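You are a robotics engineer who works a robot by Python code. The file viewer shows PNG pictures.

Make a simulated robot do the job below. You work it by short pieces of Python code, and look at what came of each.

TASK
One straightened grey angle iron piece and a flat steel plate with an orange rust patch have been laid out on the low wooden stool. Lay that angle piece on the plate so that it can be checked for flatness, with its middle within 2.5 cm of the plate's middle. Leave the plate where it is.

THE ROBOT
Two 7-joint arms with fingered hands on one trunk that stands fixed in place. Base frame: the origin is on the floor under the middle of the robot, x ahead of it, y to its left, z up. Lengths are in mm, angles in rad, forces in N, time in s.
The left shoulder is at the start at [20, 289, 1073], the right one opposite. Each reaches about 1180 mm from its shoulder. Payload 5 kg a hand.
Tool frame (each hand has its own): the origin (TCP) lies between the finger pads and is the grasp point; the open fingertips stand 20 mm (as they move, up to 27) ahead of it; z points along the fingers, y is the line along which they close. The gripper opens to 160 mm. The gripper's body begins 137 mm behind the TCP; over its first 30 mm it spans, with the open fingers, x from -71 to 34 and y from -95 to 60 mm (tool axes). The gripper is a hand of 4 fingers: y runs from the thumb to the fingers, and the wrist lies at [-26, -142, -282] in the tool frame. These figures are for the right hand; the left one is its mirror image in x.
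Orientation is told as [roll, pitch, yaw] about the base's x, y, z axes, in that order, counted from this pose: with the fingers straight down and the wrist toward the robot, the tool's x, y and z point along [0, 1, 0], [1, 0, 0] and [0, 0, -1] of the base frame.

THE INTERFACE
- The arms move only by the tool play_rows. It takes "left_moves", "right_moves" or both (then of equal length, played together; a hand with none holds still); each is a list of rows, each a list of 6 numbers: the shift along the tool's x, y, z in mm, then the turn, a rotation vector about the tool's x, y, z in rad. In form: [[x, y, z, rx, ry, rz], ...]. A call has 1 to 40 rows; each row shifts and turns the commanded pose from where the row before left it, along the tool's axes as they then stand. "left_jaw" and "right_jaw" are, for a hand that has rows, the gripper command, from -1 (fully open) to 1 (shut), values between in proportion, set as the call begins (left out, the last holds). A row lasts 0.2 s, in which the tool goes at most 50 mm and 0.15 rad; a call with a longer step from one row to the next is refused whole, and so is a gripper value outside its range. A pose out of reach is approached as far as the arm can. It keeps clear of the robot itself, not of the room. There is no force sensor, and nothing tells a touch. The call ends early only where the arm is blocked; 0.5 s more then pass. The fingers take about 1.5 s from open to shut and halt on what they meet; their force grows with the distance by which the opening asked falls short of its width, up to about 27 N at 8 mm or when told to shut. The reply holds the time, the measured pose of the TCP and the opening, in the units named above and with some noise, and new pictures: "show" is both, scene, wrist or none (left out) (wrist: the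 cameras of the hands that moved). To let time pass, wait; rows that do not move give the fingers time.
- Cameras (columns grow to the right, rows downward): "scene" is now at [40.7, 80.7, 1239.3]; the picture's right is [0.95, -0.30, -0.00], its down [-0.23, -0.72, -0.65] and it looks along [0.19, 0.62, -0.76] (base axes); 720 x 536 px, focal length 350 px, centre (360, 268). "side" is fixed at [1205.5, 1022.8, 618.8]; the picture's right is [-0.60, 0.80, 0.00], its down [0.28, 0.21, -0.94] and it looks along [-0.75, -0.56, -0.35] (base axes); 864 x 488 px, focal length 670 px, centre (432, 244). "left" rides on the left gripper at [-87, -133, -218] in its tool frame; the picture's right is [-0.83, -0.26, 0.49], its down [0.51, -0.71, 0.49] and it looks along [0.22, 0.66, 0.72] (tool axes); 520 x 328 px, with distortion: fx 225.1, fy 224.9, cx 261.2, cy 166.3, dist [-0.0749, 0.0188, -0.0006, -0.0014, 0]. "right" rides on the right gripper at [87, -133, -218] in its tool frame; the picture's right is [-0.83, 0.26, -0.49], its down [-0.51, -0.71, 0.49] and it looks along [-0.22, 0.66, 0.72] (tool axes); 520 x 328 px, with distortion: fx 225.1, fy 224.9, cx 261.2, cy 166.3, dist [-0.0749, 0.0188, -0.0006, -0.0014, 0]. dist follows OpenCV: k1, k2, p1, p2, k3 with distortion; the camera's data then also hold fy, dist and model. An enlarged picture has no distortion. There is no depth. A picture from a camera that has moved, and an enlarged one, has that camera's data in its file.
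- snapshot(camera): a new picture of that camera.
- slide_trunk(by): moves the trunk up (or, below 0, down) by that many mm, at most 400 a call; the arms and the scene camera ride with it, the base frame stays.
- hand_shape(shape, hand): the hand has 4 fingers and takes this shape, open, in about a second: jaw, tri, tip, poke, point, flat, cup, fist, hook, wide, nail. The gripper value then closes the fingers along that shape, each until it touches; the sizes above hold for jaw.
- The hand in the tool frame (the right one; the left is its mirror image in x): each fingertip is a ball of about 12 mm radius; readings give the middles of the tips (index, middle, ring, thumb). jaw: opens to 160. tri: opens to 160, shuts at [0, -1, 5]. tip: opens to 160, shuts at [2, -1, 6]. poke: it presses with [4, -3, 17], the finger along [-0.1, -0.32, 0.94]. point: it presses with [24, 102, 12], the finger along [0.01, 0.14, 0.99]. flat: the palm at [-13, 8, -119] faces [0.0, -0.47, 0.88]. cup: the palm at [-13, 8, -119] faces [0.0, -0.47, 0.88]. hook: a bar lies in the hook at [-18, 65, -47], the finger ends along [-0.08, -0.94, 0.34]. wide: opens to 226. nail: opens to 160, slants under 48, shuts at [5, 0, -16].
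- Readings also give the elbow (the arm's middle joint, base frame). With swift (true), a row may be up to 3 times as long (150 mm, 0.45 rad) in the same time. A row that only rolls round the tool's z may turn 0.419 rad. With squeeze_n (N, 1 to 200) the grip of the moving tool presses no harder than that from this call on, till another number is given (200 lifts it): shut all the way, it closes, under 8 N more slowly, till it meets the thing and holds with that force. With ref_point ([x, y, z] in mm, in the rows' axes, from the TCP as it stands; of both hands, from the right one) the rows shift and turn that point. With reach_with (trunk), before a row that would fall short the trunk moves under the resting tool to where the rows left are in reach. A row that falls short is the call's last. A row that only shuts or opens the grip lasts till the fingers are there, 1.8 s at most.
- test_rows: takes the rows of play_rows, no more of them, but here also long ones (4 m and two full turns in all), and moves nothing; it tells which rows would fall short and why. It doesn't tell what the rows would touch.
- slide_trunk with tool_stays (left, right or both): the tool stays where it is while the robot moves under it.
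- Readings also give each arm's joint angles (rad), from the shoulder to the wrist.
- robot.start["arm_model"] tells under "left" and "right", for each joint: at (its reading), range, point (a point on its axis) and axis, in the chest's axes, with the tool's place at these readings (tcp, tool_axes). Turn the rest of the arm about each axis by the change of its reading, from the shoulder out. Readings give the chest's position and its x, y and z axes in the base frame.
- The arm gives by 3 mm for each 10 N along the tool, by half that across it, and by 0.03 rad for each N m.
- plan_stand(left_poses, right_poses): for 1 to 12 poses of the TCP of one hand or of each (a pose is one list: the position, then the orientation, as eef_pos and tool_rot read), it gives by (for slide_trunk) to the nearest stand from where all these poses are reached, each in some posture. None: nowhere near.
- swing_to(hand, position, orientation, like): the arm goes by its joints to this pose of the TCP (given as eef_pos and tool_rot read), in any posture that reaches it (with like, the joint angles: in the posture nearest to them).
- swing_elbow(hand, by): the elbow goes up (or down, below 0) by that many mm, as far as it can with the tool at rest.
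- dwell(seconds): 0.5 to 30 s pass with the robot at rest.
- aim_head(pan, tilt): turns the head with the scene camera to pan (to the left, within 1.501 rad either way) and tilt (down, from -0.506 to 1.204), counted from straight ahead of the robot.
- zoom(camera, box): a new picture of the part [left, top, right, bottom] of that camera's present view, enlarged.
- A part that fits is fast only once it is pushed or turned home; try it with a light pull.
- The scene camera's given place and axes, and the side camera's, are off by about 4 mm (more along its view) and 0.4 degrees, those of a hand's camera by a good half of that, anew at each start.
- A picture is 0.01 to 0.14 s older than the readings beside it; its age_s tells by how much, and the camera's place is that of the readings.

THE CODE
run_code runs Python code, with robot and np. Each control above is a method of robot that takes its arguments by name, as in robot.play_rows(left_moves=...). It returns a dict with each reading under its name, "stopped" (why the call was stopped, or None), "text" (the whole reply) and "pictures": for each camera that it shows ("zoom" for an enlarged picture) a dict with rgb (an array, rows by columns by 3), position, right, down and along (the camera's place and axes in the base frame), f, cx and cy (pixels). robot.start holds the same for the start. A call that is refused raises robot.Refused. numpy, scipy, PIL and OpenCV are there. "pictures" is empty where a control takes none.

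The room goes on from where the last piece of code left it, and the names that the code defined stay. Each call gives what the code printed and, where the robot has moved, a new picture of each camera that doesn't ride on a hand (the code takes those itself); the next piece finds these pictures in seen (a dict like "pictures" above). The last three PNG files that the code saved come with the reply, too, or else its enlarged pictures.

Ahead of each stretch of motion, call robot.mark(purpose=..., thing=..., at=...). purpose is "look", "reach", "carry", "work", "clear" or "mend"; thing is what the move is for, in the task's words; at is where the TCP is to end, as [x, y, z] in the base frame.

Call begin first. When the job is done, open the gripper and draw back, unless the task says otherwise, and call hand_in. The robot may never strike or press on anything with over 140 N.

Request:
begin()

```text
The code runs in /workdir/runs/start0.
time_s: 0.0
left_eef_pos: [140.6, 650.0, 340.3]
left_tool_rot: [-0.001, 0.0, 0.001]
left_width: 159.5
left_shape: jaw
left_fingertips: [[-10.2, 91.0, 4.5], [18.7, 91.8, 6.0], [48.4, 93.0, 0.6], [-0.5, -92.5, 2.9]]
left_joint angles: [1.255, 1.026, -0.229, 1.796, -1.014, 1.278, -0.082]
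left_elbow: [226.7, 676.0, 969.2]
right_eef_pos: [700.9, 35.4, 430.0]
right_tool_rot: [0.001, 0.0, 0.0]
right_width: 159.4
right_shape: jaw
right_fingertips: [[11.7, 90.8, 4.7], [-18.6, 92.4, 6.0], [-48.1, 92.6, -0.3], [-0.1, -93.3, 2.4]]
right_joint angles: [1.648, -0.223, 0.415, 1.382, 0.859, 0.63, -0.805]
right_elbow: [452.7, -173.6, 1075.9]
trunk travel left (down, up): [-75.0, 615.0]
chest position: [6.5, 5.8, 1072.1]
chest axes: [[1.0, 0.0, -0.0055], [0.0, 1.0, -0.0046], [0.0055, 0.0046, 1.0]]
head pan, tilt: [1.262, 0.857]
at 0 s; pictures: scene, side
```

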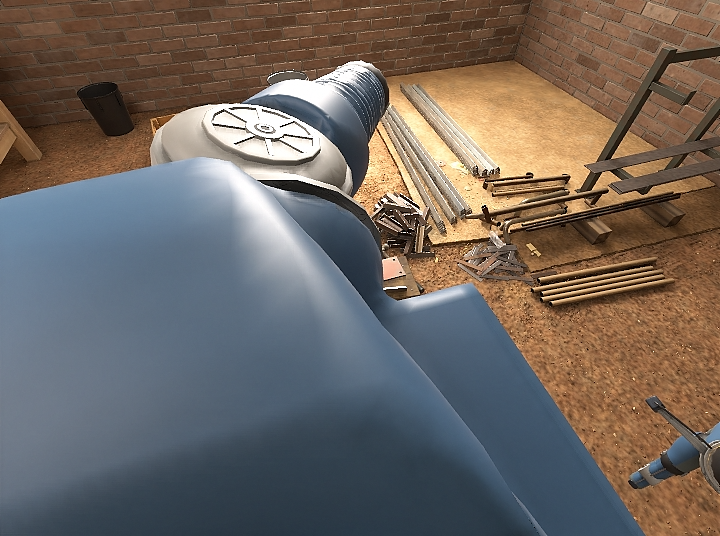

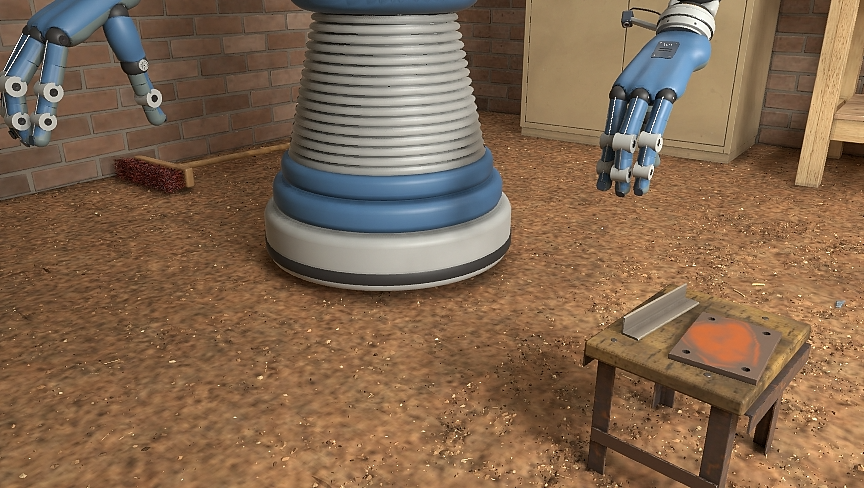

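```python
from PIL import Image
import cv2, json
print({k:(v if k not in('pictures','text') else None) for k,v in robot.start.items()})
z=robot.zoom(camera='side',box=[570,250,830,440])
zs=z['pictures']['zoom']; print({k:v for k,v in zs.items() if k!='rgb'}, zs['rgb'].shape)
Image.fromarray(zs['rgb']).save('zs.png')
l=robot.snapshot(camera='left'); L0=l['pictures']['left']; print({k:v for k,v in L0.items() if k!='rgb'})
Image.fromarray(L0['rgb']).resize((1040,656),Image.LANCZOS).save('l0.png')
z=robot.zoom(camera='scene',box=[350,230,470,320])
zc=z['pictures']['zoom']; print({k:v for k,v in zc.items() if k!='rgb'}, zc['rgb'].shape)
Image.fromarray(zc['rgb']).save('zc.png')
```

```text
{'stopped': None, 'text': None, 'time_s': 0.0, 'left_eef_pos': [140.6, 650.0, 340.3], 'left_tool_rot': [-0.001, 0.0, 0.001], 'left_width': 159.5, 'left_shape': 'jaw', 'left_fingertips': [[-10.2, 91.0, 4.5], [18.7, 91.8, 6.0], [48.4, 93.0, 0.6], [-0.5, -92.5, 2.9]], 'left_joint angles': [1.255, 1.026, -0.229, 1.796, -1.014, 1.278, -0.082], 'left_elbow': [226.7, 676.0, 969.2], 'right_eef_pos': [700.9, 35.4, 430.0], 'right_tool_rot': [0.001, 0.0, 0.0], 'right_width': 159.4, 'right_shape': 'jaw', 'right_fingertips': [[11.7, 90.8, 4.7], [-18.6, 92.4, 6.0], [-48.1, 92.6, -0.3], [-0.1, -93.3, 2.4]], 'right_joint angles': [1.648, -0.223, 0.415, 1.382, 0.859, 0.63, -0.805], 'right_elbow': [452.7, -173.6, 1075.9], 'trunk travel left (down, up)': [-75.0, 615.0], 'chest position': [6.5, 5.8, 1072.1], 'chest axes': [[1.0, 0.0, -0.0055], [0.0, 1.0, -0.0046], [0.0055, 0.0046, 1.0]], 'head pan, tilt': [1.262, 0.857], 'pictures': None, 'arm_model': {'left': {'at': [1.25472, 1.0259, -0.22899, 1.79542, -1.01421, 1.27845, -0.08273], 'range': [[-1.15192, 2.96706], [-0.40143, 2.56563], [-2.56563, 2.56563], [0.03491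, 2.51327], [-2.86234, 2.86234], [-2.00713, 2.00713], [-3.00197, 3.00197]], 'point': [[14.1, 203.3, 1.9], [14.1, 284.1, 2.3], [80.3, 398.9, -18.4], [218.0, 671.1, -96.8], [154.3, 691.4, -215.9], [-8.5, 671.2, -443.6], [25.0, 671.5, -487.2]], 'axis': [[0.0, -1.0, -0.0046], [0.3056, -0.0044, 0.9521], [-0.4935, -0.8559, 0.1545], [-0.7237, 0.5026, 0.4729], [0.5802, 0.0721, 0.8112], [0.0652, -0.997, 0.042], [-0.6102, -0.0065, 0.7923]], 'slides': [False, False, False, False, False, False, False], 'tcp': [136.8, 647.1, -724.3], 'tool_axes': [[0.0002, 1.0, 0.0084], [0.9999, -0.0003, 0.0105], [0.0105, 0.0084, -0.9999]]}, 'right': {'at': [1.64742, -0.2234, 0.41574, 1.38213, 0.85888, 0.63094, -0.80442], 'range': [[-1.15192, 2.96706], [-0.40143, 2.56563], [-2.56563, 2.56563], [0.03491, 2.51327], [-2.86234, 2.86234], [-2.00713, 2.00713], [-3.00197, 3.00197]], 'point': [[14.1, -213.2, 0.0], [14.1, -294.0, -0.3], [144.5, -264.3, 10.5], [448.2, -181.3, 4.1], [503.6, -119.2, -104.2], [550.9, 2.2, -352.8], [584.4, 2.6, -396.4]], 'axis': [[0.0, -1.0, -0.0046], [0.082, 0.0046, -0.9966], [0.9718, 0.2213, 0.081], [-0.2352, 0.8903, 0.39], [0.1684, 0.4325, -0.8858], [-0.571, -0.6896, -0.4453], [0.6099, 0.0067, -0.7924]], 'slides': [False, False, False, False, False, False, False], 'tcp': [696.2, 31.0, -633.1], 'tool_axes': [[0.0001, 1.0, 0.0085], [0.9999, -0.0002, 0.0102], [0.0102, 0.0085, -0.9999]]}}}
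{'position': array([1205.5, 1022.8,  618.8]), 'right': array([-0.5955,  0.8033,  0.    ]), 'down': array([ 0.2844,  0.2108, -0.9353]), 'along': array([-0.7513, -0.557 , -0.354 ]), 'f': 1721.8, 'cx': -245.6, 'cy': -15.4, 'age_s': 0.034} (488, 864, 3)
{'position': array([  8.4, 563.6, 559.3]), 'right': array([-0.2577, -0.8362, -0.4841]), 'down': array([-0.7107,  0.5035, -0.4913]), 'along': array([ 0.6546,  0.2175, -0.7241]), 'f': 225.1, 'cx': 261.2, 'cy': 166.3, 'fy': 224.9, 'dist': array([-0.0749,  0.0188, -0.0006, -0.0014,  0.    ]), 'model': 'radial', 'age_s': 0.02}
{'position': array([  40.7,   80.7, 1239.3]), 'right': array([ 0.9529, -0.3033, -0.0038]), 'down': array([-0.2328, -0.7232, -0.6503]), 'along': array([ 0.1944,  0.6205, -0.7597]), 'f': 2084.6, 'cx': 62.2, 'cy': 226.3, 'age_s': 0.045} (536, 720, 3)
at 0 s; pictures: zs.png, l0.png, zc.png
```

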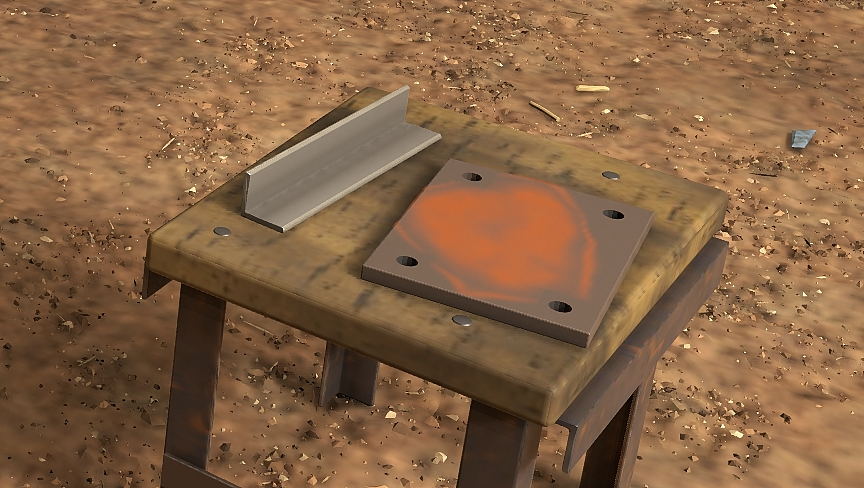

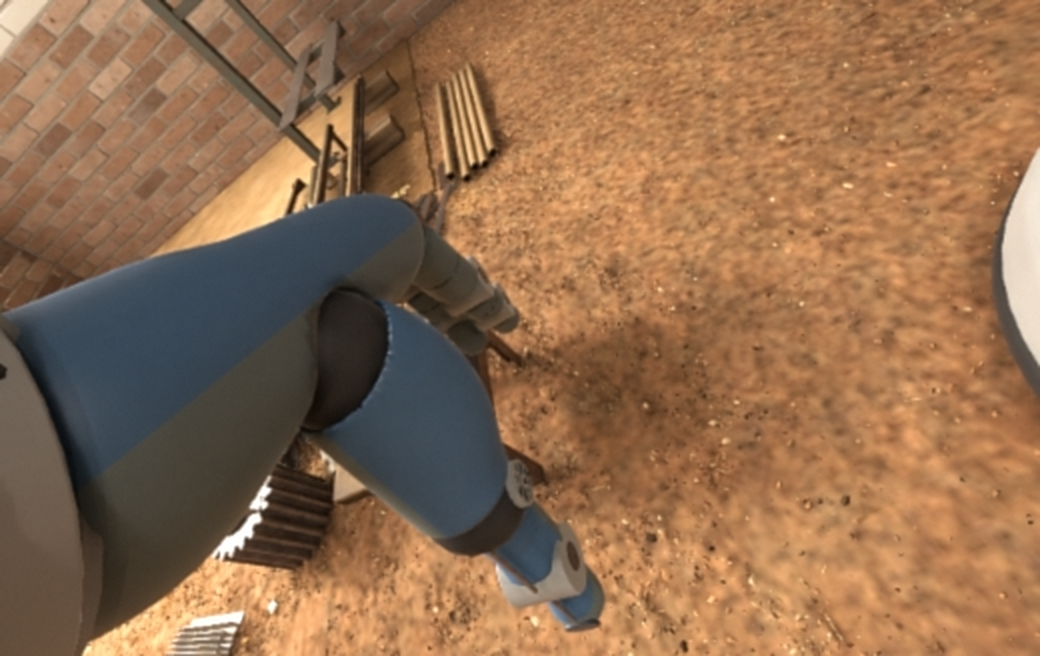

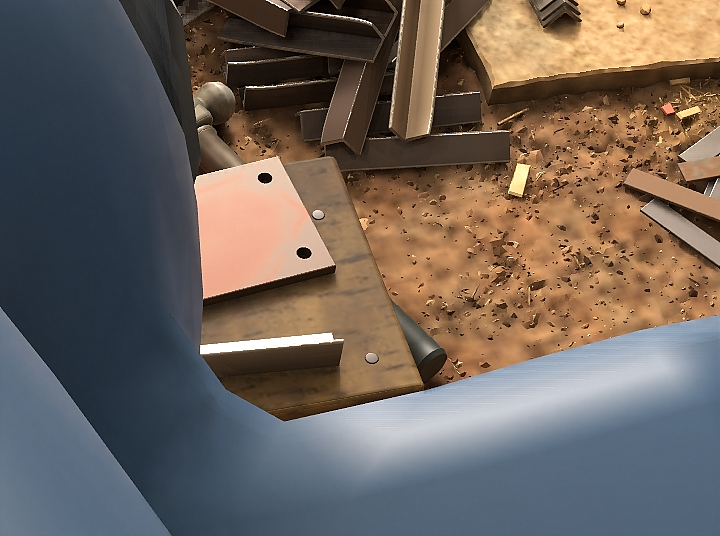

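```python
def ray(c,u,v):
    if 'dist' in c:
        K=np.array([[c['f'],0,c['cx']],[0,c.get('fy',c['f']),c['cy']],[0,0,1]])
        p=cv2.undistortPoints(np.array([[[u,v]]],float),K,np.array(c['dist'],float))[0,0]
        x,y=p
    else:
        x=(u-c['cx'])/c['f']; y=(v-c['cy'])/c['f']
    d=np.array(c['along'])+x*np.array(c['right'])+y*np.array(c['down'])
    return np.array(c['position'],float), d/np.linalg.norm(d)
def tri(*rs):
    A=np.zeros((3,3));b=np.zeros(3)
    for o,d in rs:
        M=np.eye(3)-np.outer(d,d);A+=M;b+=M@o
    p=np.linalg.solve(A,b)
    return p,[round(float(np.linalg.norm(np.cross(p-o,d))),1) for o,d in rs]
def onz(c,u,v,z):
    o,d=ray(c,u,v); return o+d*(z-o[2])/d[2]
def proj(c,p):
    q=np.array(p)-np.array(c['position']); x=q@c['right'];y=q@c['down'];z=q@c['along']
    x/=z;y/=z
    if 'dist' in c:
        k1,k2,p1,p2,k3=c['dist'];r2=x*x+y*y;s=1+k1*r2+k2*r2*r2
        x,y=x*s+2*p1*x*y+p2*(r2+2*x*x),y*s+p1*(r2+2*y*y)+2*p2*x*y
    return np.array([c['cx']+c['f']*x,c['cy']+c.get('fy',c['f'])*y])
np.set_printoptions(precision=1,suppress=True)
for n,a,b in [('riv1',(221.5,232),(371.5,358)),('riv2',(462,320),(318.5,214.5)),('h1',(407,261),(303.5,252.5)),('h2',(560,306.5),(264.5,177.5)),('pc1',(362,265),(335,265)),('pc2',(587,334),(277.5,156)),('angtop',(246,172),(343,340))]:
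    print(n,tri(ray(zs,*a),ray(zc,*b)))
z=robot.zoom(camera='side',box=[610,275,720,345])
za=z['pictures']['zoom']; Image.fromarray(za['rgb']).save('za.png')
z=robot.zoom(camera='side',box=[660,300,800,390])
zp=z['pictures']['zoom']; Image.fromarray(zp['rgb']).save('zp.png')
```

```text
riv1 (array([457.6, 762. , 202.4]), [4.1, 4.1])
riv2 (array([470.4, 881.1, 202.5]), [4.0, 4.0])
h1 (array([445.9, 848. , 210.3]), [4.0, 4.0])
h2 (array([445.4, 915.9, 210.1]), [4.1, 4.1])
pc1 (array([461.4, 832.2, 209.9]), [4.3, 4.3])
pc2 (array([460.9, 931.2, 209.5]), [4.6, 4.6])
angtop (array([436.3, 763.4, 227.4]), [4.0, 4.0])
at 0 s; pictures: za.png, zp.png
```

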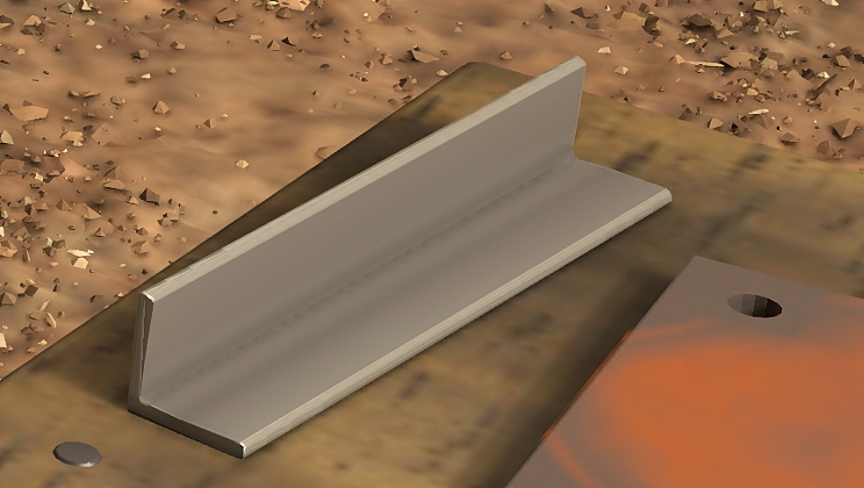

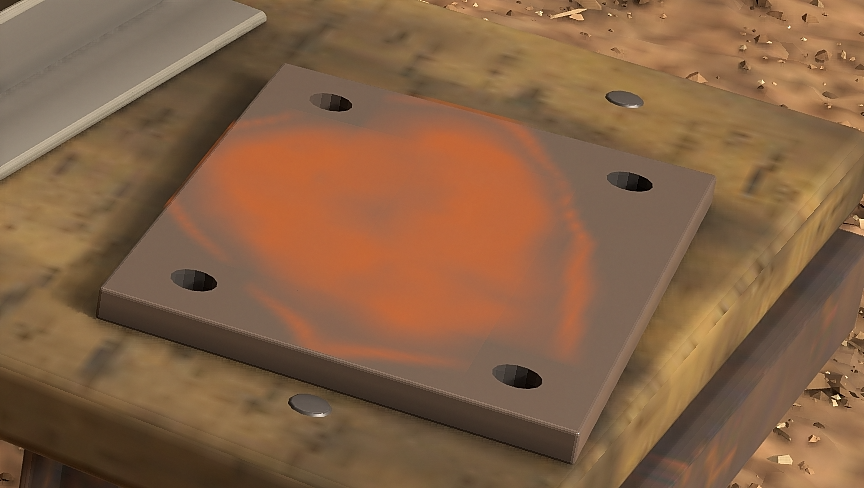

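```python
for zt in (201,):
  print('angle')
  for n,p,h in [('heel near bottom',(128,409),0),('toe near bottom',(243,458),0),('toe far top',(670,191),3),('toe far bottom',(671,201),0),('top near outer',(141,292),25),('top near inner',(153,298),25),('top far',(583,58),25),('inner far',(575,159),3)]:
    print(n,onz(za,*p,zt+h))
  print('plate')
  P=[onz(zp,*p,zt+9) for p in [(101,288),(577,433),(715,176),(286,63)]]
  for p in P: print(p)
  print(np.mean(P,0))
  print([np.linalg.norm(P[i]-P[i-1]) for i in range(4)])
  print(onz(zp,98,317,zt),onz(zp,573,464,zt))
  H=[onz(zp,*p,zt+9) for p in [(194,280),(517,376),(630,181),(331,102)]]
  print(H,np.mean(H,0))
  print('stool',[onz(zs,*p,zt) for p in [(147,236),(550,393),(728,194),(368,86)]])
z=robot.zoom(camera='side',box=[570,60,720,210])
zh=z['pictures']['zoom']; Image.fromarray(zh['rgb']).save('zh.png')
print(robot.test_rows.__doc__)
```

```text
angle
heel near bottom [436.8 759.6 201. ]
toe near bottom [442.2 783.6 201. ]
toe far top [287.4 814.6 204. ]
toe far bottom [285.5 814.7 201. ]
top near outer [438.1 760.  226. ]
top near inner [439.1 762.7 226. ]
top far [282.4 792.7 226. ]
inner far [283.5 794.3 204. ]
plate
[466.2 830.  210. ]
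[466.8 928.7 210. ]
[327.9 929.  210. ]
[327.  830.5 210. ]
[397.  879.5 210. ]
[np.float64(139.1564069964133), np.float64(98.67821371719518), np.float64(138.89507811625907), np.float64(98.51039595446429)]
[463.1 829.4 201. ] [463.8 928.7 201. ]
[array([450.3, 845.5, 210. ]), array([450.5, 913.2, 210. ]), array([342.5, 913.4, 210. ]), array([342.4, 845.6, 210. ])] [396.4 879.4 210. ]
stool [array([485.4, 730.6, 201. ]), array([509.7, 924.3, 201. ]), array([264.6, 953.9, 201. ]), array([238.6, 759. , 201. ])]
None
at 0 s; pictures: zh.png
```

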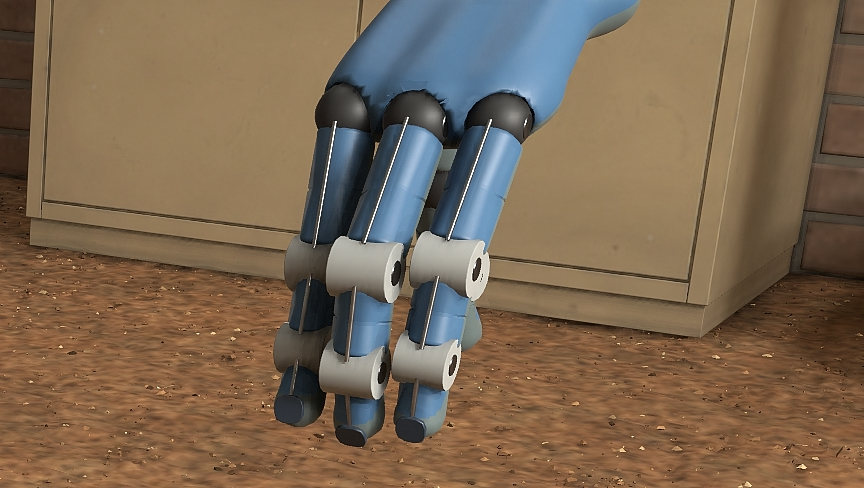

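```python
from scipy.spatial.transform import Rotation as Rot, Slerp
R0=np.array([[0,1,0],[1,0,0],[0,0,-1]],float).T
def Rof(rpy): return Rot.from_euler('xyz',rpy).as_matrix()@R0
def rows_from(p,R,poses):
    rows=[]
    for q,Q in poses:
        rows.append([*(R.T@(q-p)),*Rot.from_matrix(R.T@Q).as_rotvec()]); p,R=q,Q
    return [[float(x) for x in r] for r in rows]
def ease(n):
    t=np.arange(1,n+1)/n; return t*t*(3-2*t)
def bez(P,s):
    P=[np.array(p,float) for p in P]
    while len(P)>1: P=[a+(b-a)*s for a,b in zip(P[:-1],P[1:])]
    return P[0]
cp=np.array(robot.start['left_eef_pos']); cy=0.0
yawA=np.arctan2(0.9815,0.1915); print(yawA)
pre=np.array([361.,777.,275.])
poses=[(bez([cp,[pre[0]-10,pre[1]-6,345],pre],s),Rof([0,0,yawA*s])) for s in ease(15)]
rows=rows_from(cp,Rof([0,0,0]),poses)
print(np.abs(np.array(rows)[:,3:]).max(),np.linalg.norm(np.array(rows)[:,:3],axis=1).max())
more=poses+[(np.array([361,777,222.]),Rof([0,0,yawA])),(np.array([375,820,270.]),Rof([0,0,1.47])),(np.array([396,868,231.]),Rof([0,0,np.pi/2]))]
print(robot.test_rows(left_moves=rows_from(cp,Rof([0,0,0]),more))['text'])
```

```text
1.378107537443198
0.13760658966469855 32.340324536527206
every row is in reach
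left fingertips at the last pose, as now bent (base frame): [[407.0, 959.0, 227.0], [377.0, 960.0, 226.0], [348.0, 961.0, 232.0], [396.0, 775.0, 229.0]]
at 0 s; pictures: scene, side
```

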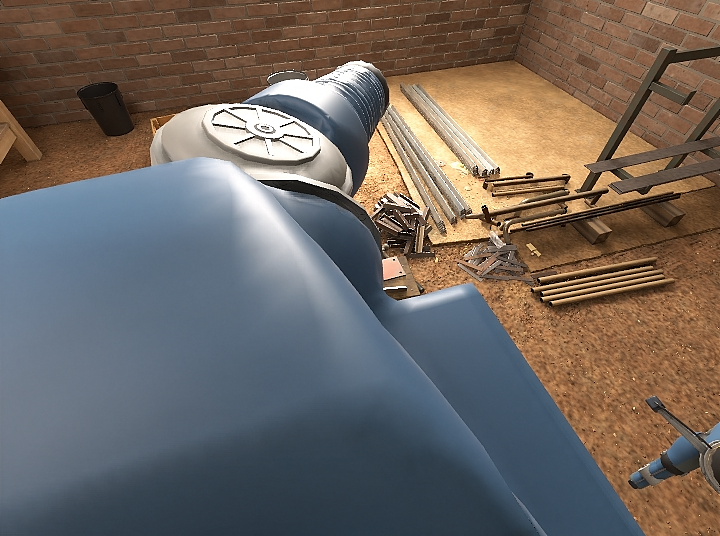

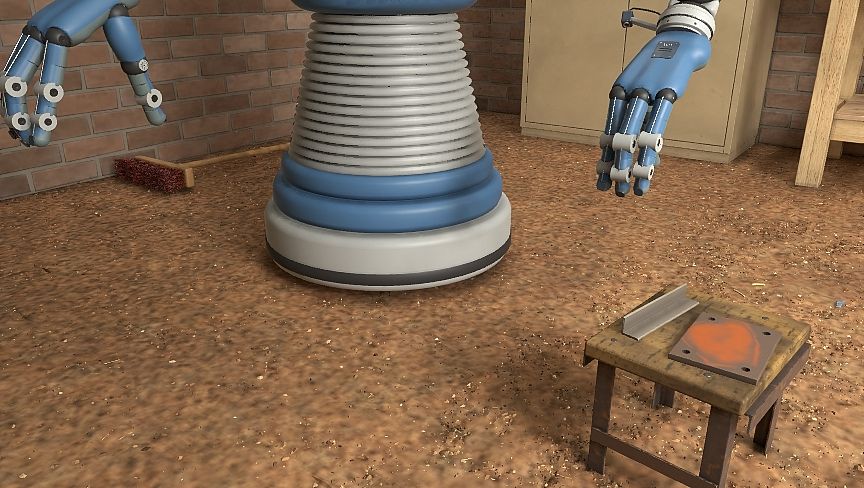

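```python
robot.mark(purpose='reach',thing='grey angle iron piece',at=[361,777,224])
r=robot.play_rows(left_moves=rows,left_jaw=0.55,show='wrist')
cp,cR=poses[-1]
print(r['text']); r1=r
L1=robot.snapshot(camera='left')['pictures']['left']
Image.fromarray(L1['rgb']).resize((1040,656),Image.LANCZOS).save('l1.png')
z=robot.zoom(camera='side',box=[580,215,760,350])
z1=z['pictures']['zoom']; Image.fromarray(z1['rgb']).save('z1.png')
z=robot.zoom(camera='left',box=[170,130,370,328])
zl1=z['pictures']['zoom']; Image.fromarray(zl1['rgb']).save('zl1.png')
```

```text
time_s: 4.2
left_eef_pos: [359.5, 775.9, 276.3]
left_tool_rot: [-0.003, 0.001, 1.378]
left_width: 35.6
left_shape: jaw
left_fingertips: [[-9.5, 30.0, 6.1], [19.1, 29.6, 6.4], [47.8, 30.8, -0.1], [0.0, -32.2, 5.2]]
left_joint angles: [1.37, 0.773, 0.026, 1.491, 0.426, 0.651, 0.229]
left_elbow: [328.7, 602.4, 976.8]
right_eef_pos: [700.5, 35.5, 430.3]
right_tool_rot: [-0.001, 0.001, 0.0]
right_width: 159.4
right_shape: jaw
right_fingertips: [[11.7, 90.8, 4.7], [-18.6, 92.4, 6.0], [-48.1, 92.6, -0.3], [-0.1, -93.3, 2.4]]
right_joint angles: [1.651, -0.225, 0.417, 1.388, 0.859, 0.634, -0.803]
right_elbow: [454.6, -175.2, 1075.6]
left joints allow a turn about the tool's z of: [2.443, -1.92]
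trunk travel left (down, up): [-75.0, 615.0]
chest position: [7.1, 5.0, 1071.5]
chest axes: [[1.0, 0.0, -0.0069], [0.0, 1.0, -0.0045], [0.0069, 0.0045, 1.0]]
head pan, tilt: [1.262, 0.857]
at 4 s; pictures: scene, side, l1.png, z1.png, zl1.png
```

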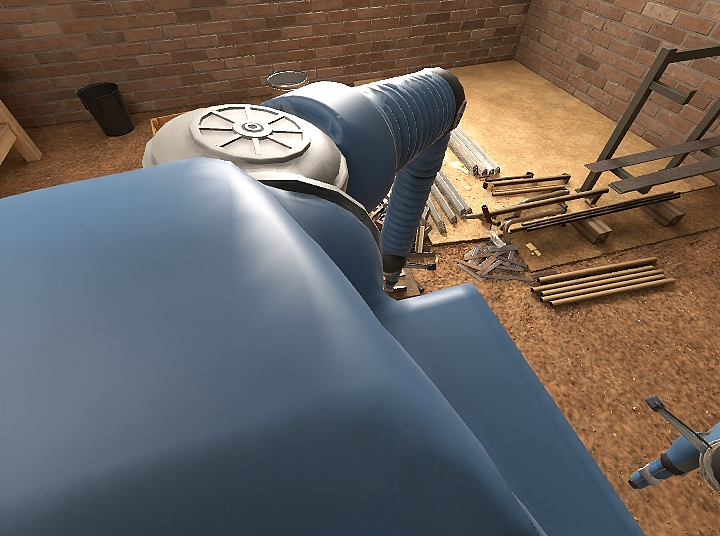

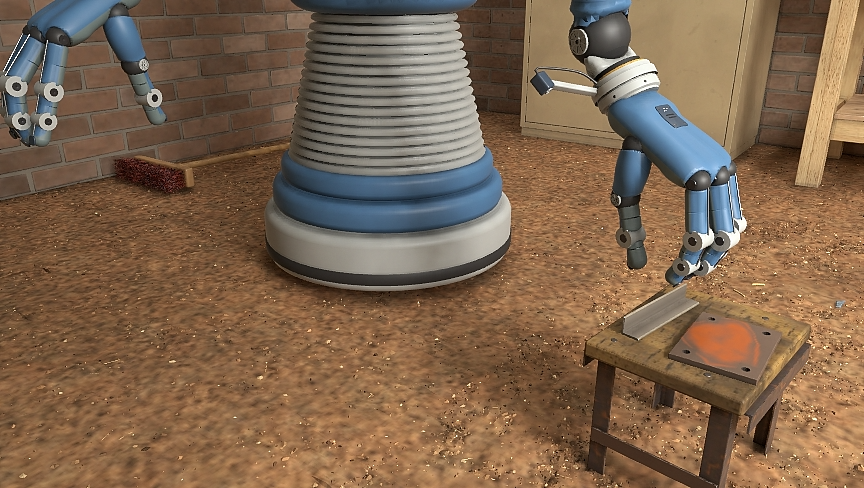

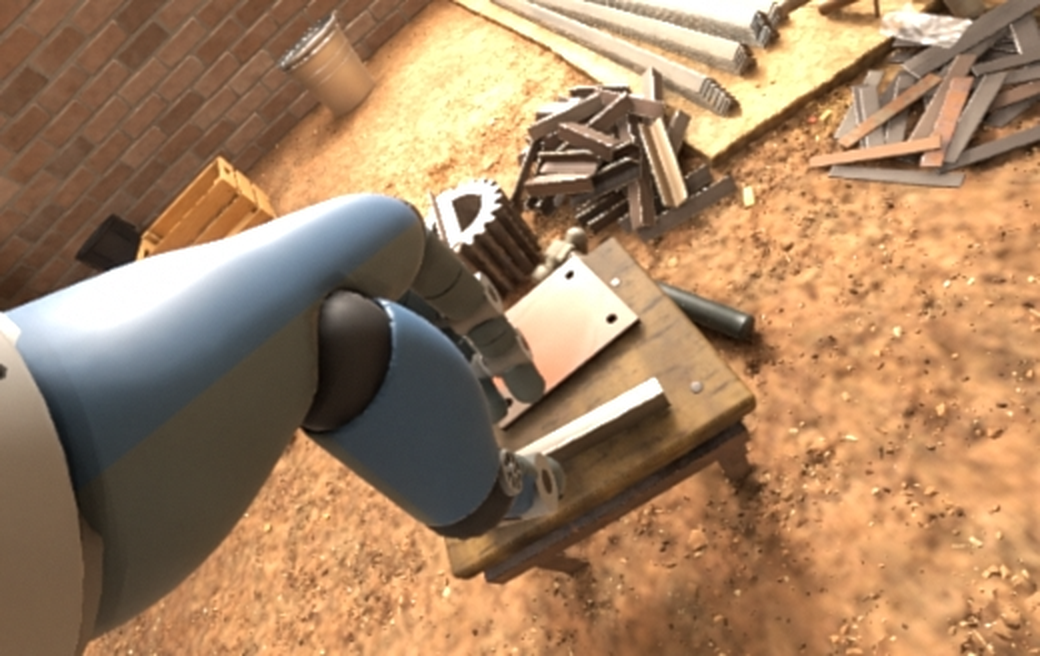

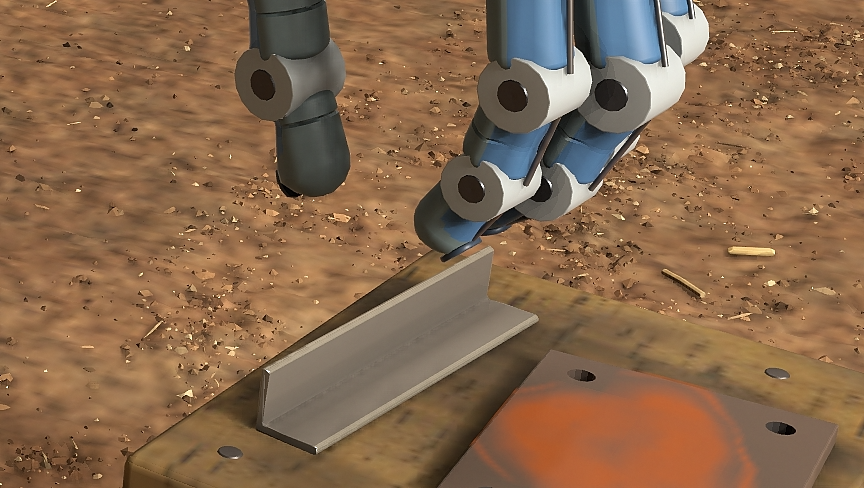

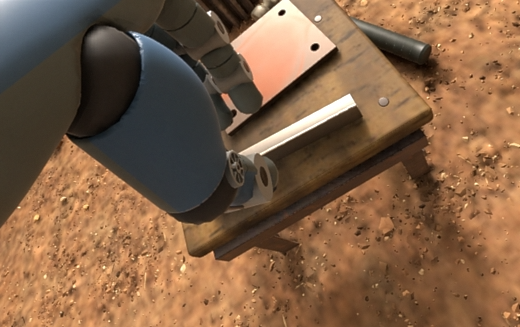

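```python
from PIL import ImageDraw
def tips(r):
    R=Rof(r['left_tool_rot']); return [np.array(r['left_eef_pos'])+R@np.array(t) for t in r['left_fingertips']]
z=robot.zoom(camera='side',box=[605,225,725,295]); z2=z['pictures']['zoom']
def over(c,pts,name,s=1,rad=12):
    im=Image.fromarray(c['rgb']); im=im.resize((im.width*s,im.height*s),Image.LANCZOS); d=ImageDraw.Draw(im)
    for p in pts:
        u,v=proj(c,p)*s; rr=s*rad*c['f']/((p-c['position'])@c['along'])
        d.ellipse([u-rr,v-rr,u+rr,v+rr],outline='red'); d.point([u,v],fill='red')
    im.save(name)
print(tips(z))
over(z2,tips(z),'o1.png')
z=robot.zoom(camera='left',box=[240,115,390,245]); zl2=z['pictures']['zoom']
over(zl2,tips(z),'o2.png',s=2)
```

```text
Traceback (most recent call last):
  File "code6", line 11, in <module>
    print(tips(z))
          ~~~~^^^
  File "code6", line 3, in tips
    R=Rof(r['left_tool_rot']); return [np.array(r['left_eef_pos'])+R@np.array(t) for t in r['left_fingertips']]
          ~^^^^^^^^^^^^^^^^^
KeyError: 'left_tool_rot'
at 4 s; pictures: 015_zoom.png
```

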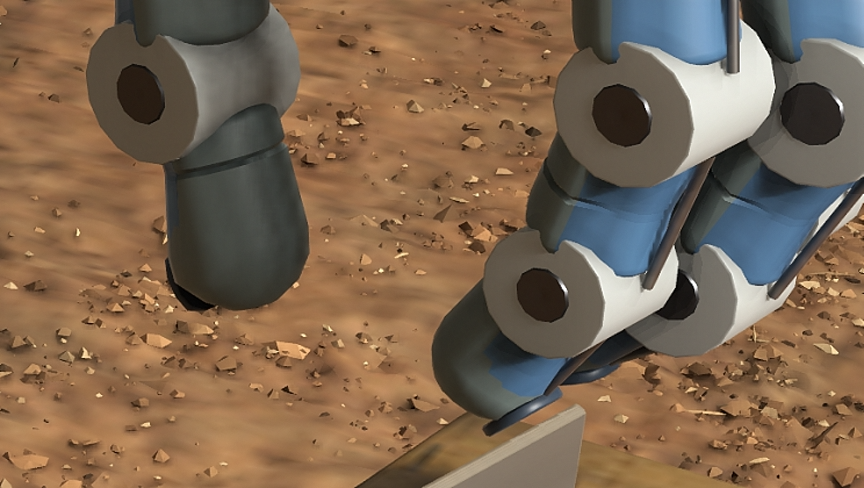

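```python
print(tips(r1))
over(z2,tips(r1),'o1.png')
z=robot.zoom(camera='left',box=[240,115,390,245]); zl2=z['pictures']['zoom']
over(zl2,tips(r1),'o2.png',s=2)
print([proj(z2,p) for p in tips(r1)])
print({k:v for k,v in zl2.items() if k!='rgb'})
```

```text
[array([374.6, 803.5, 270.2]), array([346.4, 808.6, 269.8]), array([318.5, 815.3, 276.2]), array([353.3, 744.3, 271.1])]
[array([519.8, 366.3]), array([594. , 326.8]), array([678.2, 258.7]), array([251.5, 255.2])]
{'position': array([419.9, 629.2, 495.5]), 'right': array([ 0.8, -0.4, -0.5]), 'down': array([-0.6, -0.6, -0.5]), 'along': array([-0.1,  0.7, -0.7]), 'f': 548.2, 'cx': 123.5, 'cy': 128.5, 'age_s': 0.025}
at 4 s; pictures: o1.png, o2.png
```

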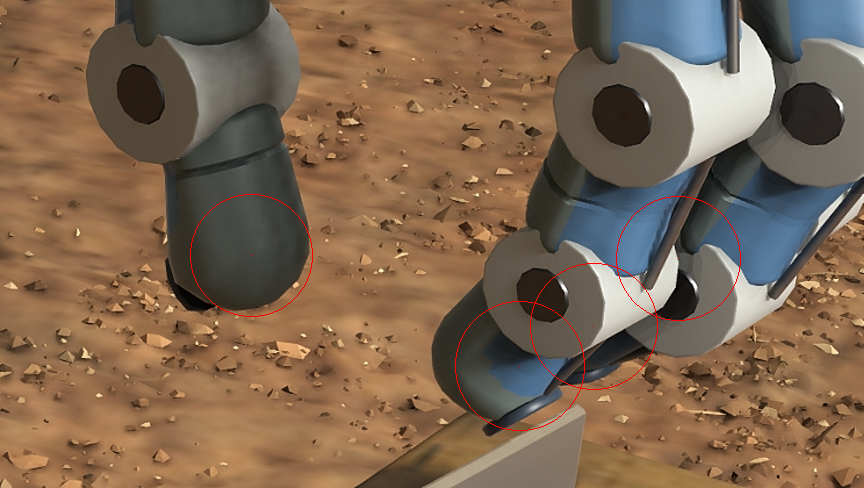

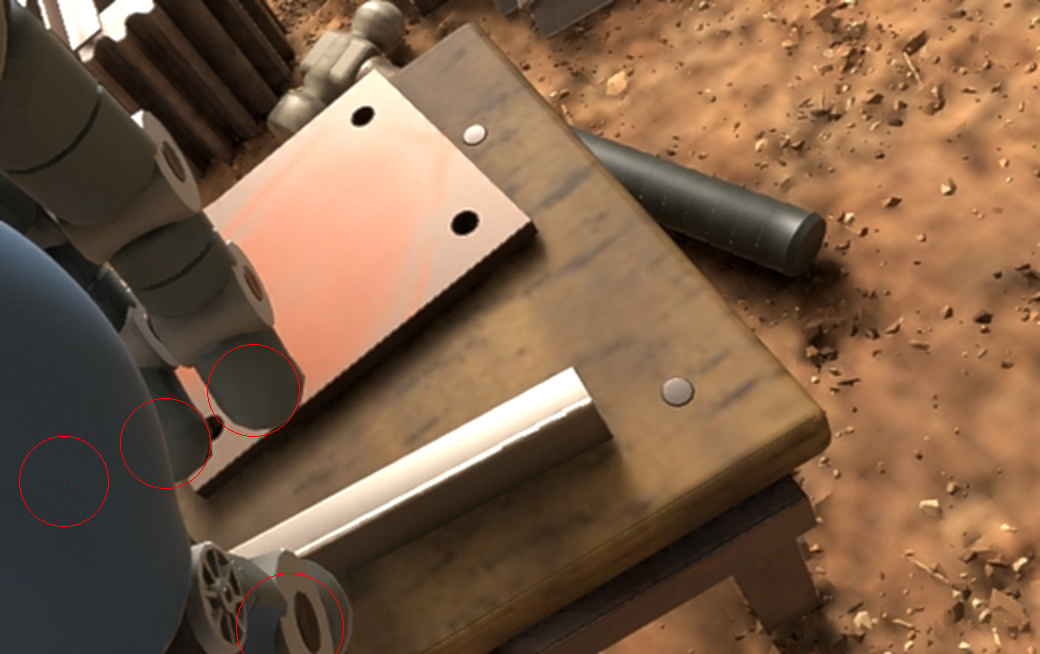

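```python
def shifted(c,dr,dd):
    c=dict(c); c['position']=np.array(c['position'])+dr*np.array(c['right'])+dd*np.array(c['down']); return c
for dr,dd in((0,0),(3.3,2.3)):
  zsC,zaC,zpC=[shifted(c,dr,dd) for c in (zs,za,zp)]
  print(dr,dd)
  for n,c,a,b in [('riv1',zsC,(221.5,232),(677,391)),('riv2',zsC,(462,320),(474,134)),('h1',zpC,(194,280),(464,222)),('h2',zpC,(517,376),(362,116)),('pc1',zpC,(101,288),(531,218)),('pc1b',zpC,(98,317),(538,232)),('pc2',zpC,(577,433),(376,69)),('pc4',zpC,(286,63),(195,492)),('angtop',zaC,(145,294),(591,399)),('heel',zaC,(128,409),(613,436)),('toe',zaC,(243,446),(573,368))]:
    print(n,tri(ray(c,*a),ray(zl2,b[0]/2-.25,b[1]/2-.25)))
print([onz(zl2,u/2,v/2,224.5) for u,v in[(591,399),(300,556)]])
```

```text
0 0
riv1 (array([462.3, 761.6, 203.7]), [2.0, 2.0])
riv2 (array([475.2, 879.9, 203.8]), [1.7, 1.7])
h1 (array([451.1, 847. , 211.6]), [1.6, 1.6])
h2 (array([450.8, 914.3, 211.4]), [1.4, 1.4])
pc1 (array([466.9, 831.6, 211.6]), [1.7, 1.7])
pc1b (array([466.4, 831.6, 203.9]), [1.4, 1.4])
pc2 (array([466.5, 929.5, 210.9]), [1.2, 1.2])
pc4 (array([329.4, 831.5, 211.6]), [0.6, 0.6])
angtop (array([441.4, 763.3, 228.4]), [1.5, 1.5])
heel (array([441. , 762.7, 204.3]), [1.7, 1.7])
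toe (array([445.4, 785.7, 206. ]), [1.4, 1.4])
3.3 2.3
riv1 (array([462.1, 763.9, 201.4]), [0.8, 0.8])
riv2 (array([475.3, 882.6, 201.8]), [0.8, 0.8])
h1 (array([450.9, 849.7, 209.4]), [0.7, 0.7])
h2 (array([450.8, 917.2, 209.4]), [0.8, 0.8])
pc1 (array([466.9, 834.3, 209.5]), [0.7, 0.7])
pc1b (array([466.4, 834.1, 201.7]), [0.4, 0.4])
pc2 (array([466.6, 932.3, 208.9]), [0.6, 0.6])
pc4 (array([328.1, 834.1, 208.9]), [0.0, 0.0])
angtop (array([441.1, 765.7, 226.1]), [0.3, 0.3])
heel (array([440.7, 765. , 202. ]), [0.5, 0.5])
toe (array([445.1, 788.1, 203.7]), [0.3, 0.3])
[array([441.1, 766.6, 224.5]), array([351.8, 783.2, 224.5])]
at 4 s; pictures: none, as the robot has not moved
```

```python
off=np.array(r1['left_eef_pos'])-cp
yawA=1.381
g=np.array([364.5,781.,225.5])-off
poses=[(bez([cp,[g[0],g[1],255],g],s),Rof([0,0,yawA])) for s in ease(6)]
r2=robot.play_rows(left_moves=rows_from(cp,cR,poses)); cp,cR=poses[-1]
print(r2['text'][:330]); print(tips(r2))
z=robot.zoom(camera='side',box=[605,265,725,345]); z3=z['pictures']['zoom']; Image.fromarray(z3['rgb']).save('z3.png')
z=robot.zoom(camera='left',box=[210,140,370,260]); zl3=z['pictures']['zoom']; over(zl3,tips(r2),'o3.png',s=2)
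```

```text
time_s: 5.9
left_eef_pos: [365.9, 781.9, 225.5]
left_tool_rot: [-0.003, 0.001, 1.378]
left_width: 35.6
left_shape: jaw
left_fingertips: [[-9.5, 30.0, 6.1], [19.1, 29.6, 6.4], [47.8, 30.8, -0.1], [0.0, -32.2, 5.2]]
left_joint angles: [1.213, 0.719, 0.091, 1.314, 0.468, 0.581, 0.241]
left_elbow: [329.0, 579.1, 922.5]
right_eef_pos
[array([381. , 809.5, 219.4]), array([352.8, 814.6, 219. ]), array([324.9, 821.3, 225.4]), array([359.7, 750.3, 220.3])]
at 6 s; pictures: scene, side, z3.png, o3.png
```

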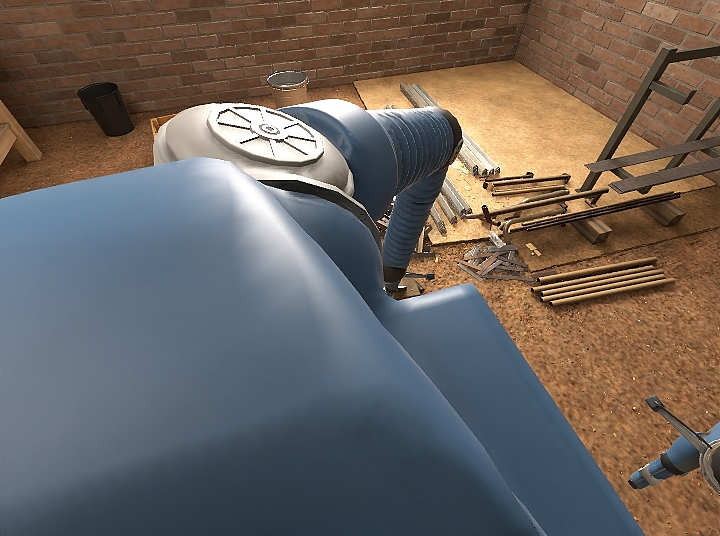

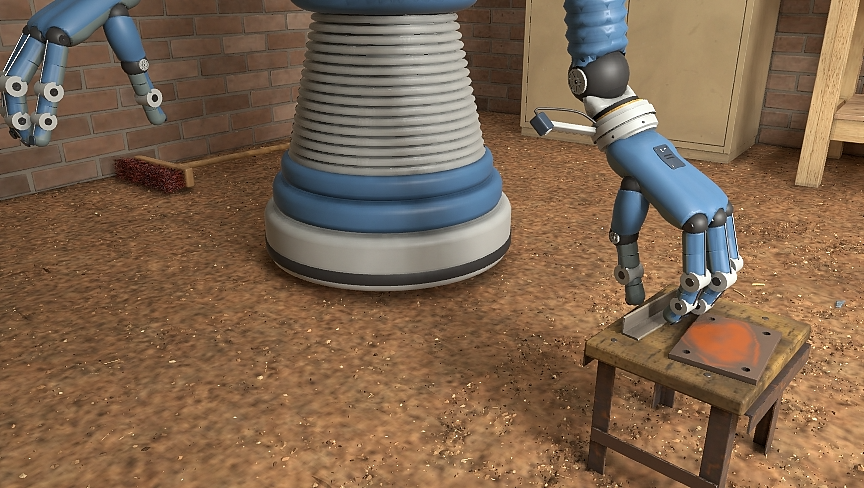

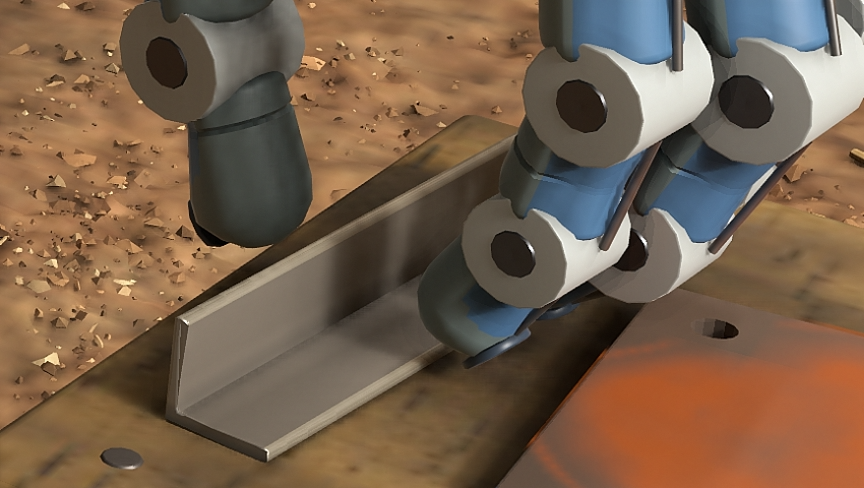

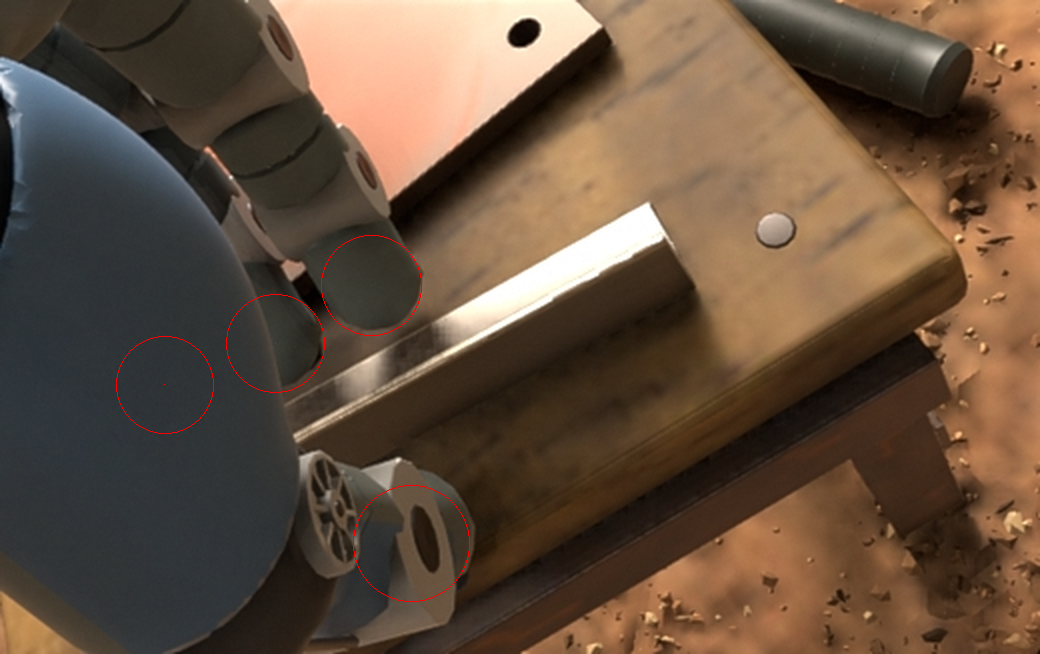

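```python
r3=robot.play_rows(left_moves=[[0,0,0,0,0,0]],left_jaw=1)
print(r3['text'][:330]); print(tips(r3))
z=robot.zoom(camera='side',box=[605,265,725,345]); z4=z['pictures']['zoom']; Image.fromarray(z4['rgb']).save('z4.png')
z=robot.zoom(camera='left',box=[210,140,370,260]); zl4=z['pictures']['zoom']; over(zl4,tips(r3),'o4.png',s=2)
```

```text
time_s: 8.0
left_eef_pos: [366.2, 782.1, 225.3]
left_tool_rot: [-0.005, 0.001, 1.378]
left_width: 0.1
left_shape: jaw
left_fingertips: [[-10.0, 9.5, 6.3], [19.9, 9.3, 5.2], [49.0, 7.0, 0.0], [0.7, -13.0, 3.6]]
left_joint angles: [1.211, 0.719, 0.093, 1.314, 0.464, 0.585, 0.244]
left_elbow: [329.0, 579.1, 922.5]
right_eef_pos: [7
[array([377.9, 789.5, 219. ]), array([348.5, 795. , 220. ]), array([319.4, 798.4, 225. ]), array([363. , 769.5, 221.7])]
at 8 s; pictures: scene, side, z4.png, o4.png
```

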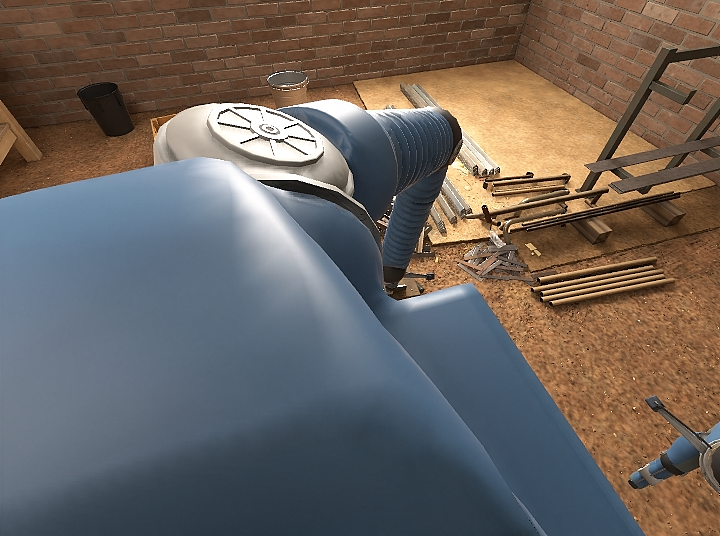

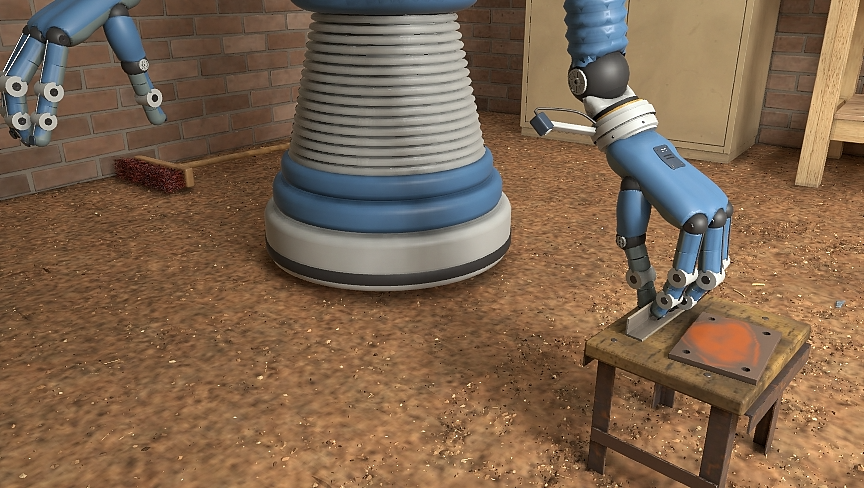

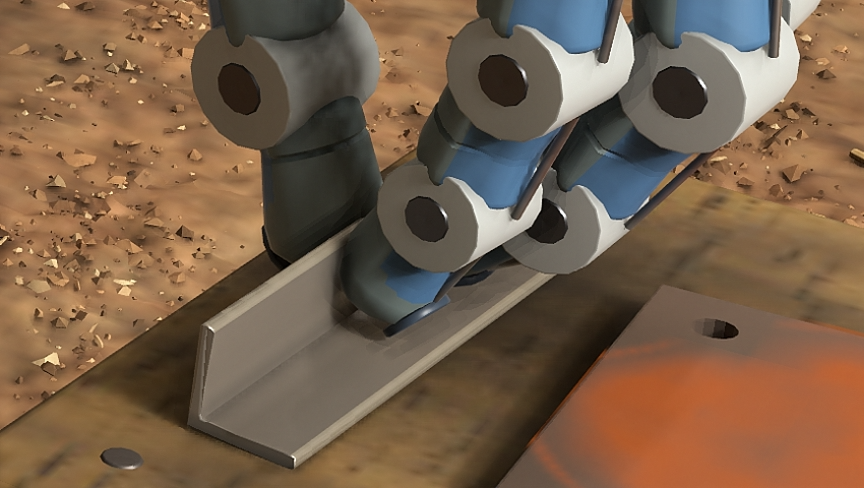

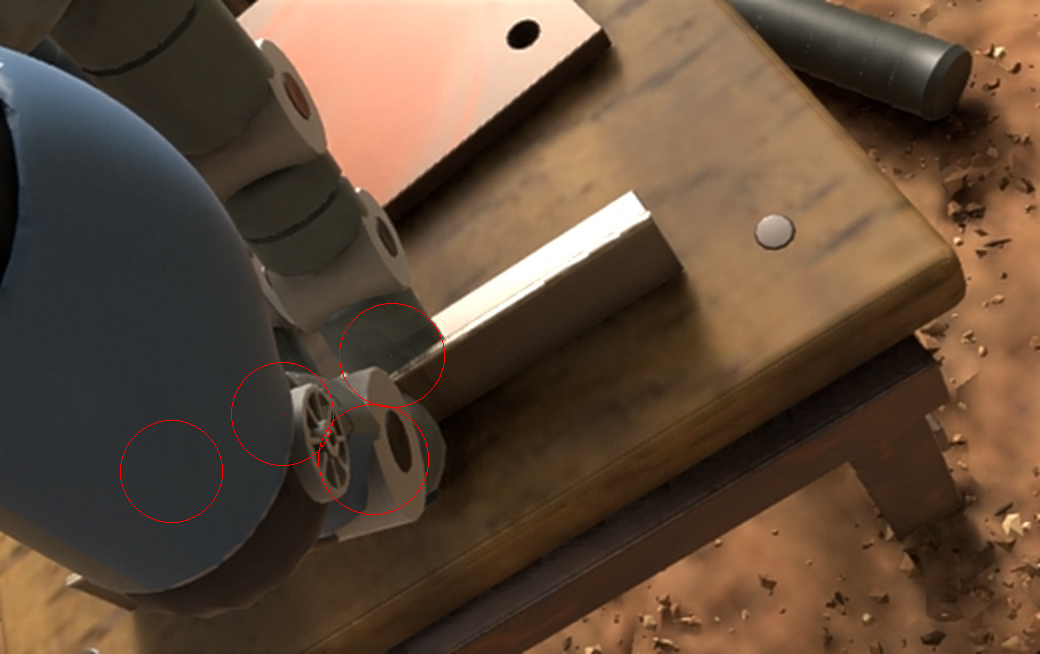

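```python
z4C=shifted(z4,3.3,2.3); z3C=shifted(z3,3.3,2.3)
T=lambda c,a,l,b: tri(ray(c,*a),ray(l,b[0]/2-.25,b[1]/2-.25))
print('before')
for n,a,b in [('top',(180,319),(664,236)),('heel',(166,418),(695,287)),('toe',(267,449),(650,203)),('riv',(121,458),(775,229))]: print(n,T(z3C,a,zl3,b))
print('after')
for n,a,b in [('top',(206,326),(649,214)),('heel',(189,427),(683,268)),('toe',(293,457),(632,191)),('riv',(121,458),(774,231))]: print(n,T(z4C,a,zl4,b))
a=onz(zl4,649/2,214/2,226);b=onz(zl4,400/2,377/2,226);print(a,b,np.arctan2(*(a-b)[[1,0]]))
a=onz(z4C,293,457,204);b=onz(z4C,552,276,204);print(a,b,np.arctan2(*(a-b)[[1,0]]))
a=onz(z4C,206,326,226);b=onz(z4C,352,230,226);print(a,b,np.arctan2(*(a-b)[[1,0]]))
```

```text
before
top (array([440.6, 765.9, 226. ]), [1.0, 1.0])
heel (array([439.8, 765.2, 202.1]), [1.1, 1.1])
toe (array([444.7, 788.3, 204.3]), [0.7, 0.7])
riv (array([461.3, 764.3, 201.8]), [1.3, 1.3])
after
top (array([442.5, 771.6, 226.7]), [0.3, 0.3])
heel (array([441.9, 770.4, 202.3]), [0.4, 0.4])
toe (array([444.9, 793.6, 204.1]), [0.3, 0.3])
riv (array([462.2, 763.9, 201.8]), [0.6, 0.6])
[442.4 772.2 226. ] [378.4 778.9 226. ] -0.10441984495308461
[445.1 793.4 204. ] [328.2 810.2 204. ] -0.14305750707360843
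[441.6 771.  226. ] [378.2 779.4 226. ] -0.13203772522716986
at 8 s; pictures: none, as the robot has not moved
```

```python
off=np.array(r3['left_eef_pos'])-cp
robot.mark(purpose='carry',thing='grey angle iron piece onto the steel plate',at=[400,875,233])
h=np.array([400.4,875,245.])-off
yawB=yawA+0.13
poses=[(bez([cp,cp+[0,0,55],h+[0,0,30],h],s),Rof([0,0,yawA+(yawB-yawA)*s])) for s in ease(12)]
print(np.array([p for p,_ in poses]))
r4=robot.play_rows(left_moves=rows_from(cp,cR,poses)); cp,cR=poses[-1]
print(r4['text'][:330]); print(tips(r4))
z=robot.zoom(camera='side',box=[650,285,800,390]); z5=z['pictures']['zoom']; Image.fromarray(z5['rgb']).save('z5.png')
z=robot.zoom(camera='left',box=[210,140,370,260]); zl5=z['pictures']['zoom']; over(zl5,tips(r4),'o5.png',s=2)
```

```text
[[366.  782.2 227.4]
 [366.5 783.6 235.4]
 [368.2 788.2 245.7]
 [371.7 797.6 255.4]
 [376.9 811.6 262.6]
 [383.1 828.5 265.9]
 [389.3 845.5 265.4]
 [394.5 859.5 261.6]
 [398.  868.9 256. ]
 [399.7 873.5 250.1]
 [400.2 874.9 245.6]
 [400.2 875.  243.9]]
time_s: 11.7
left_eef_pos: [399.3, 874.7, 245.7]
left_tool_rot: [-0.002, 0.001, 1.505]
left_width: 0.7
left_shape: jaw
left_fingertips: [[-9.1, 10.5, 5.5], [19.3, 9.2, 5.1], [48.8, 7.0, -0.2], [0.7, -13.0, 3.6]]
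left_joint angles: [1.199, 0.677, -0.065, 1.066, 0.819, 0.3, 0.105]
left_elbow: [329.3, 570.5, 913.3]
right_eef_pos: [
[array([409.1, 884.6, 240.2]), array([380.7, 885.1, 240.6]), array([351.1, 884.9, 245.8]), array([397.8, 861.8, 242.1])]
at 12 s; pictures: scene, side, z5.png, o5.png
```

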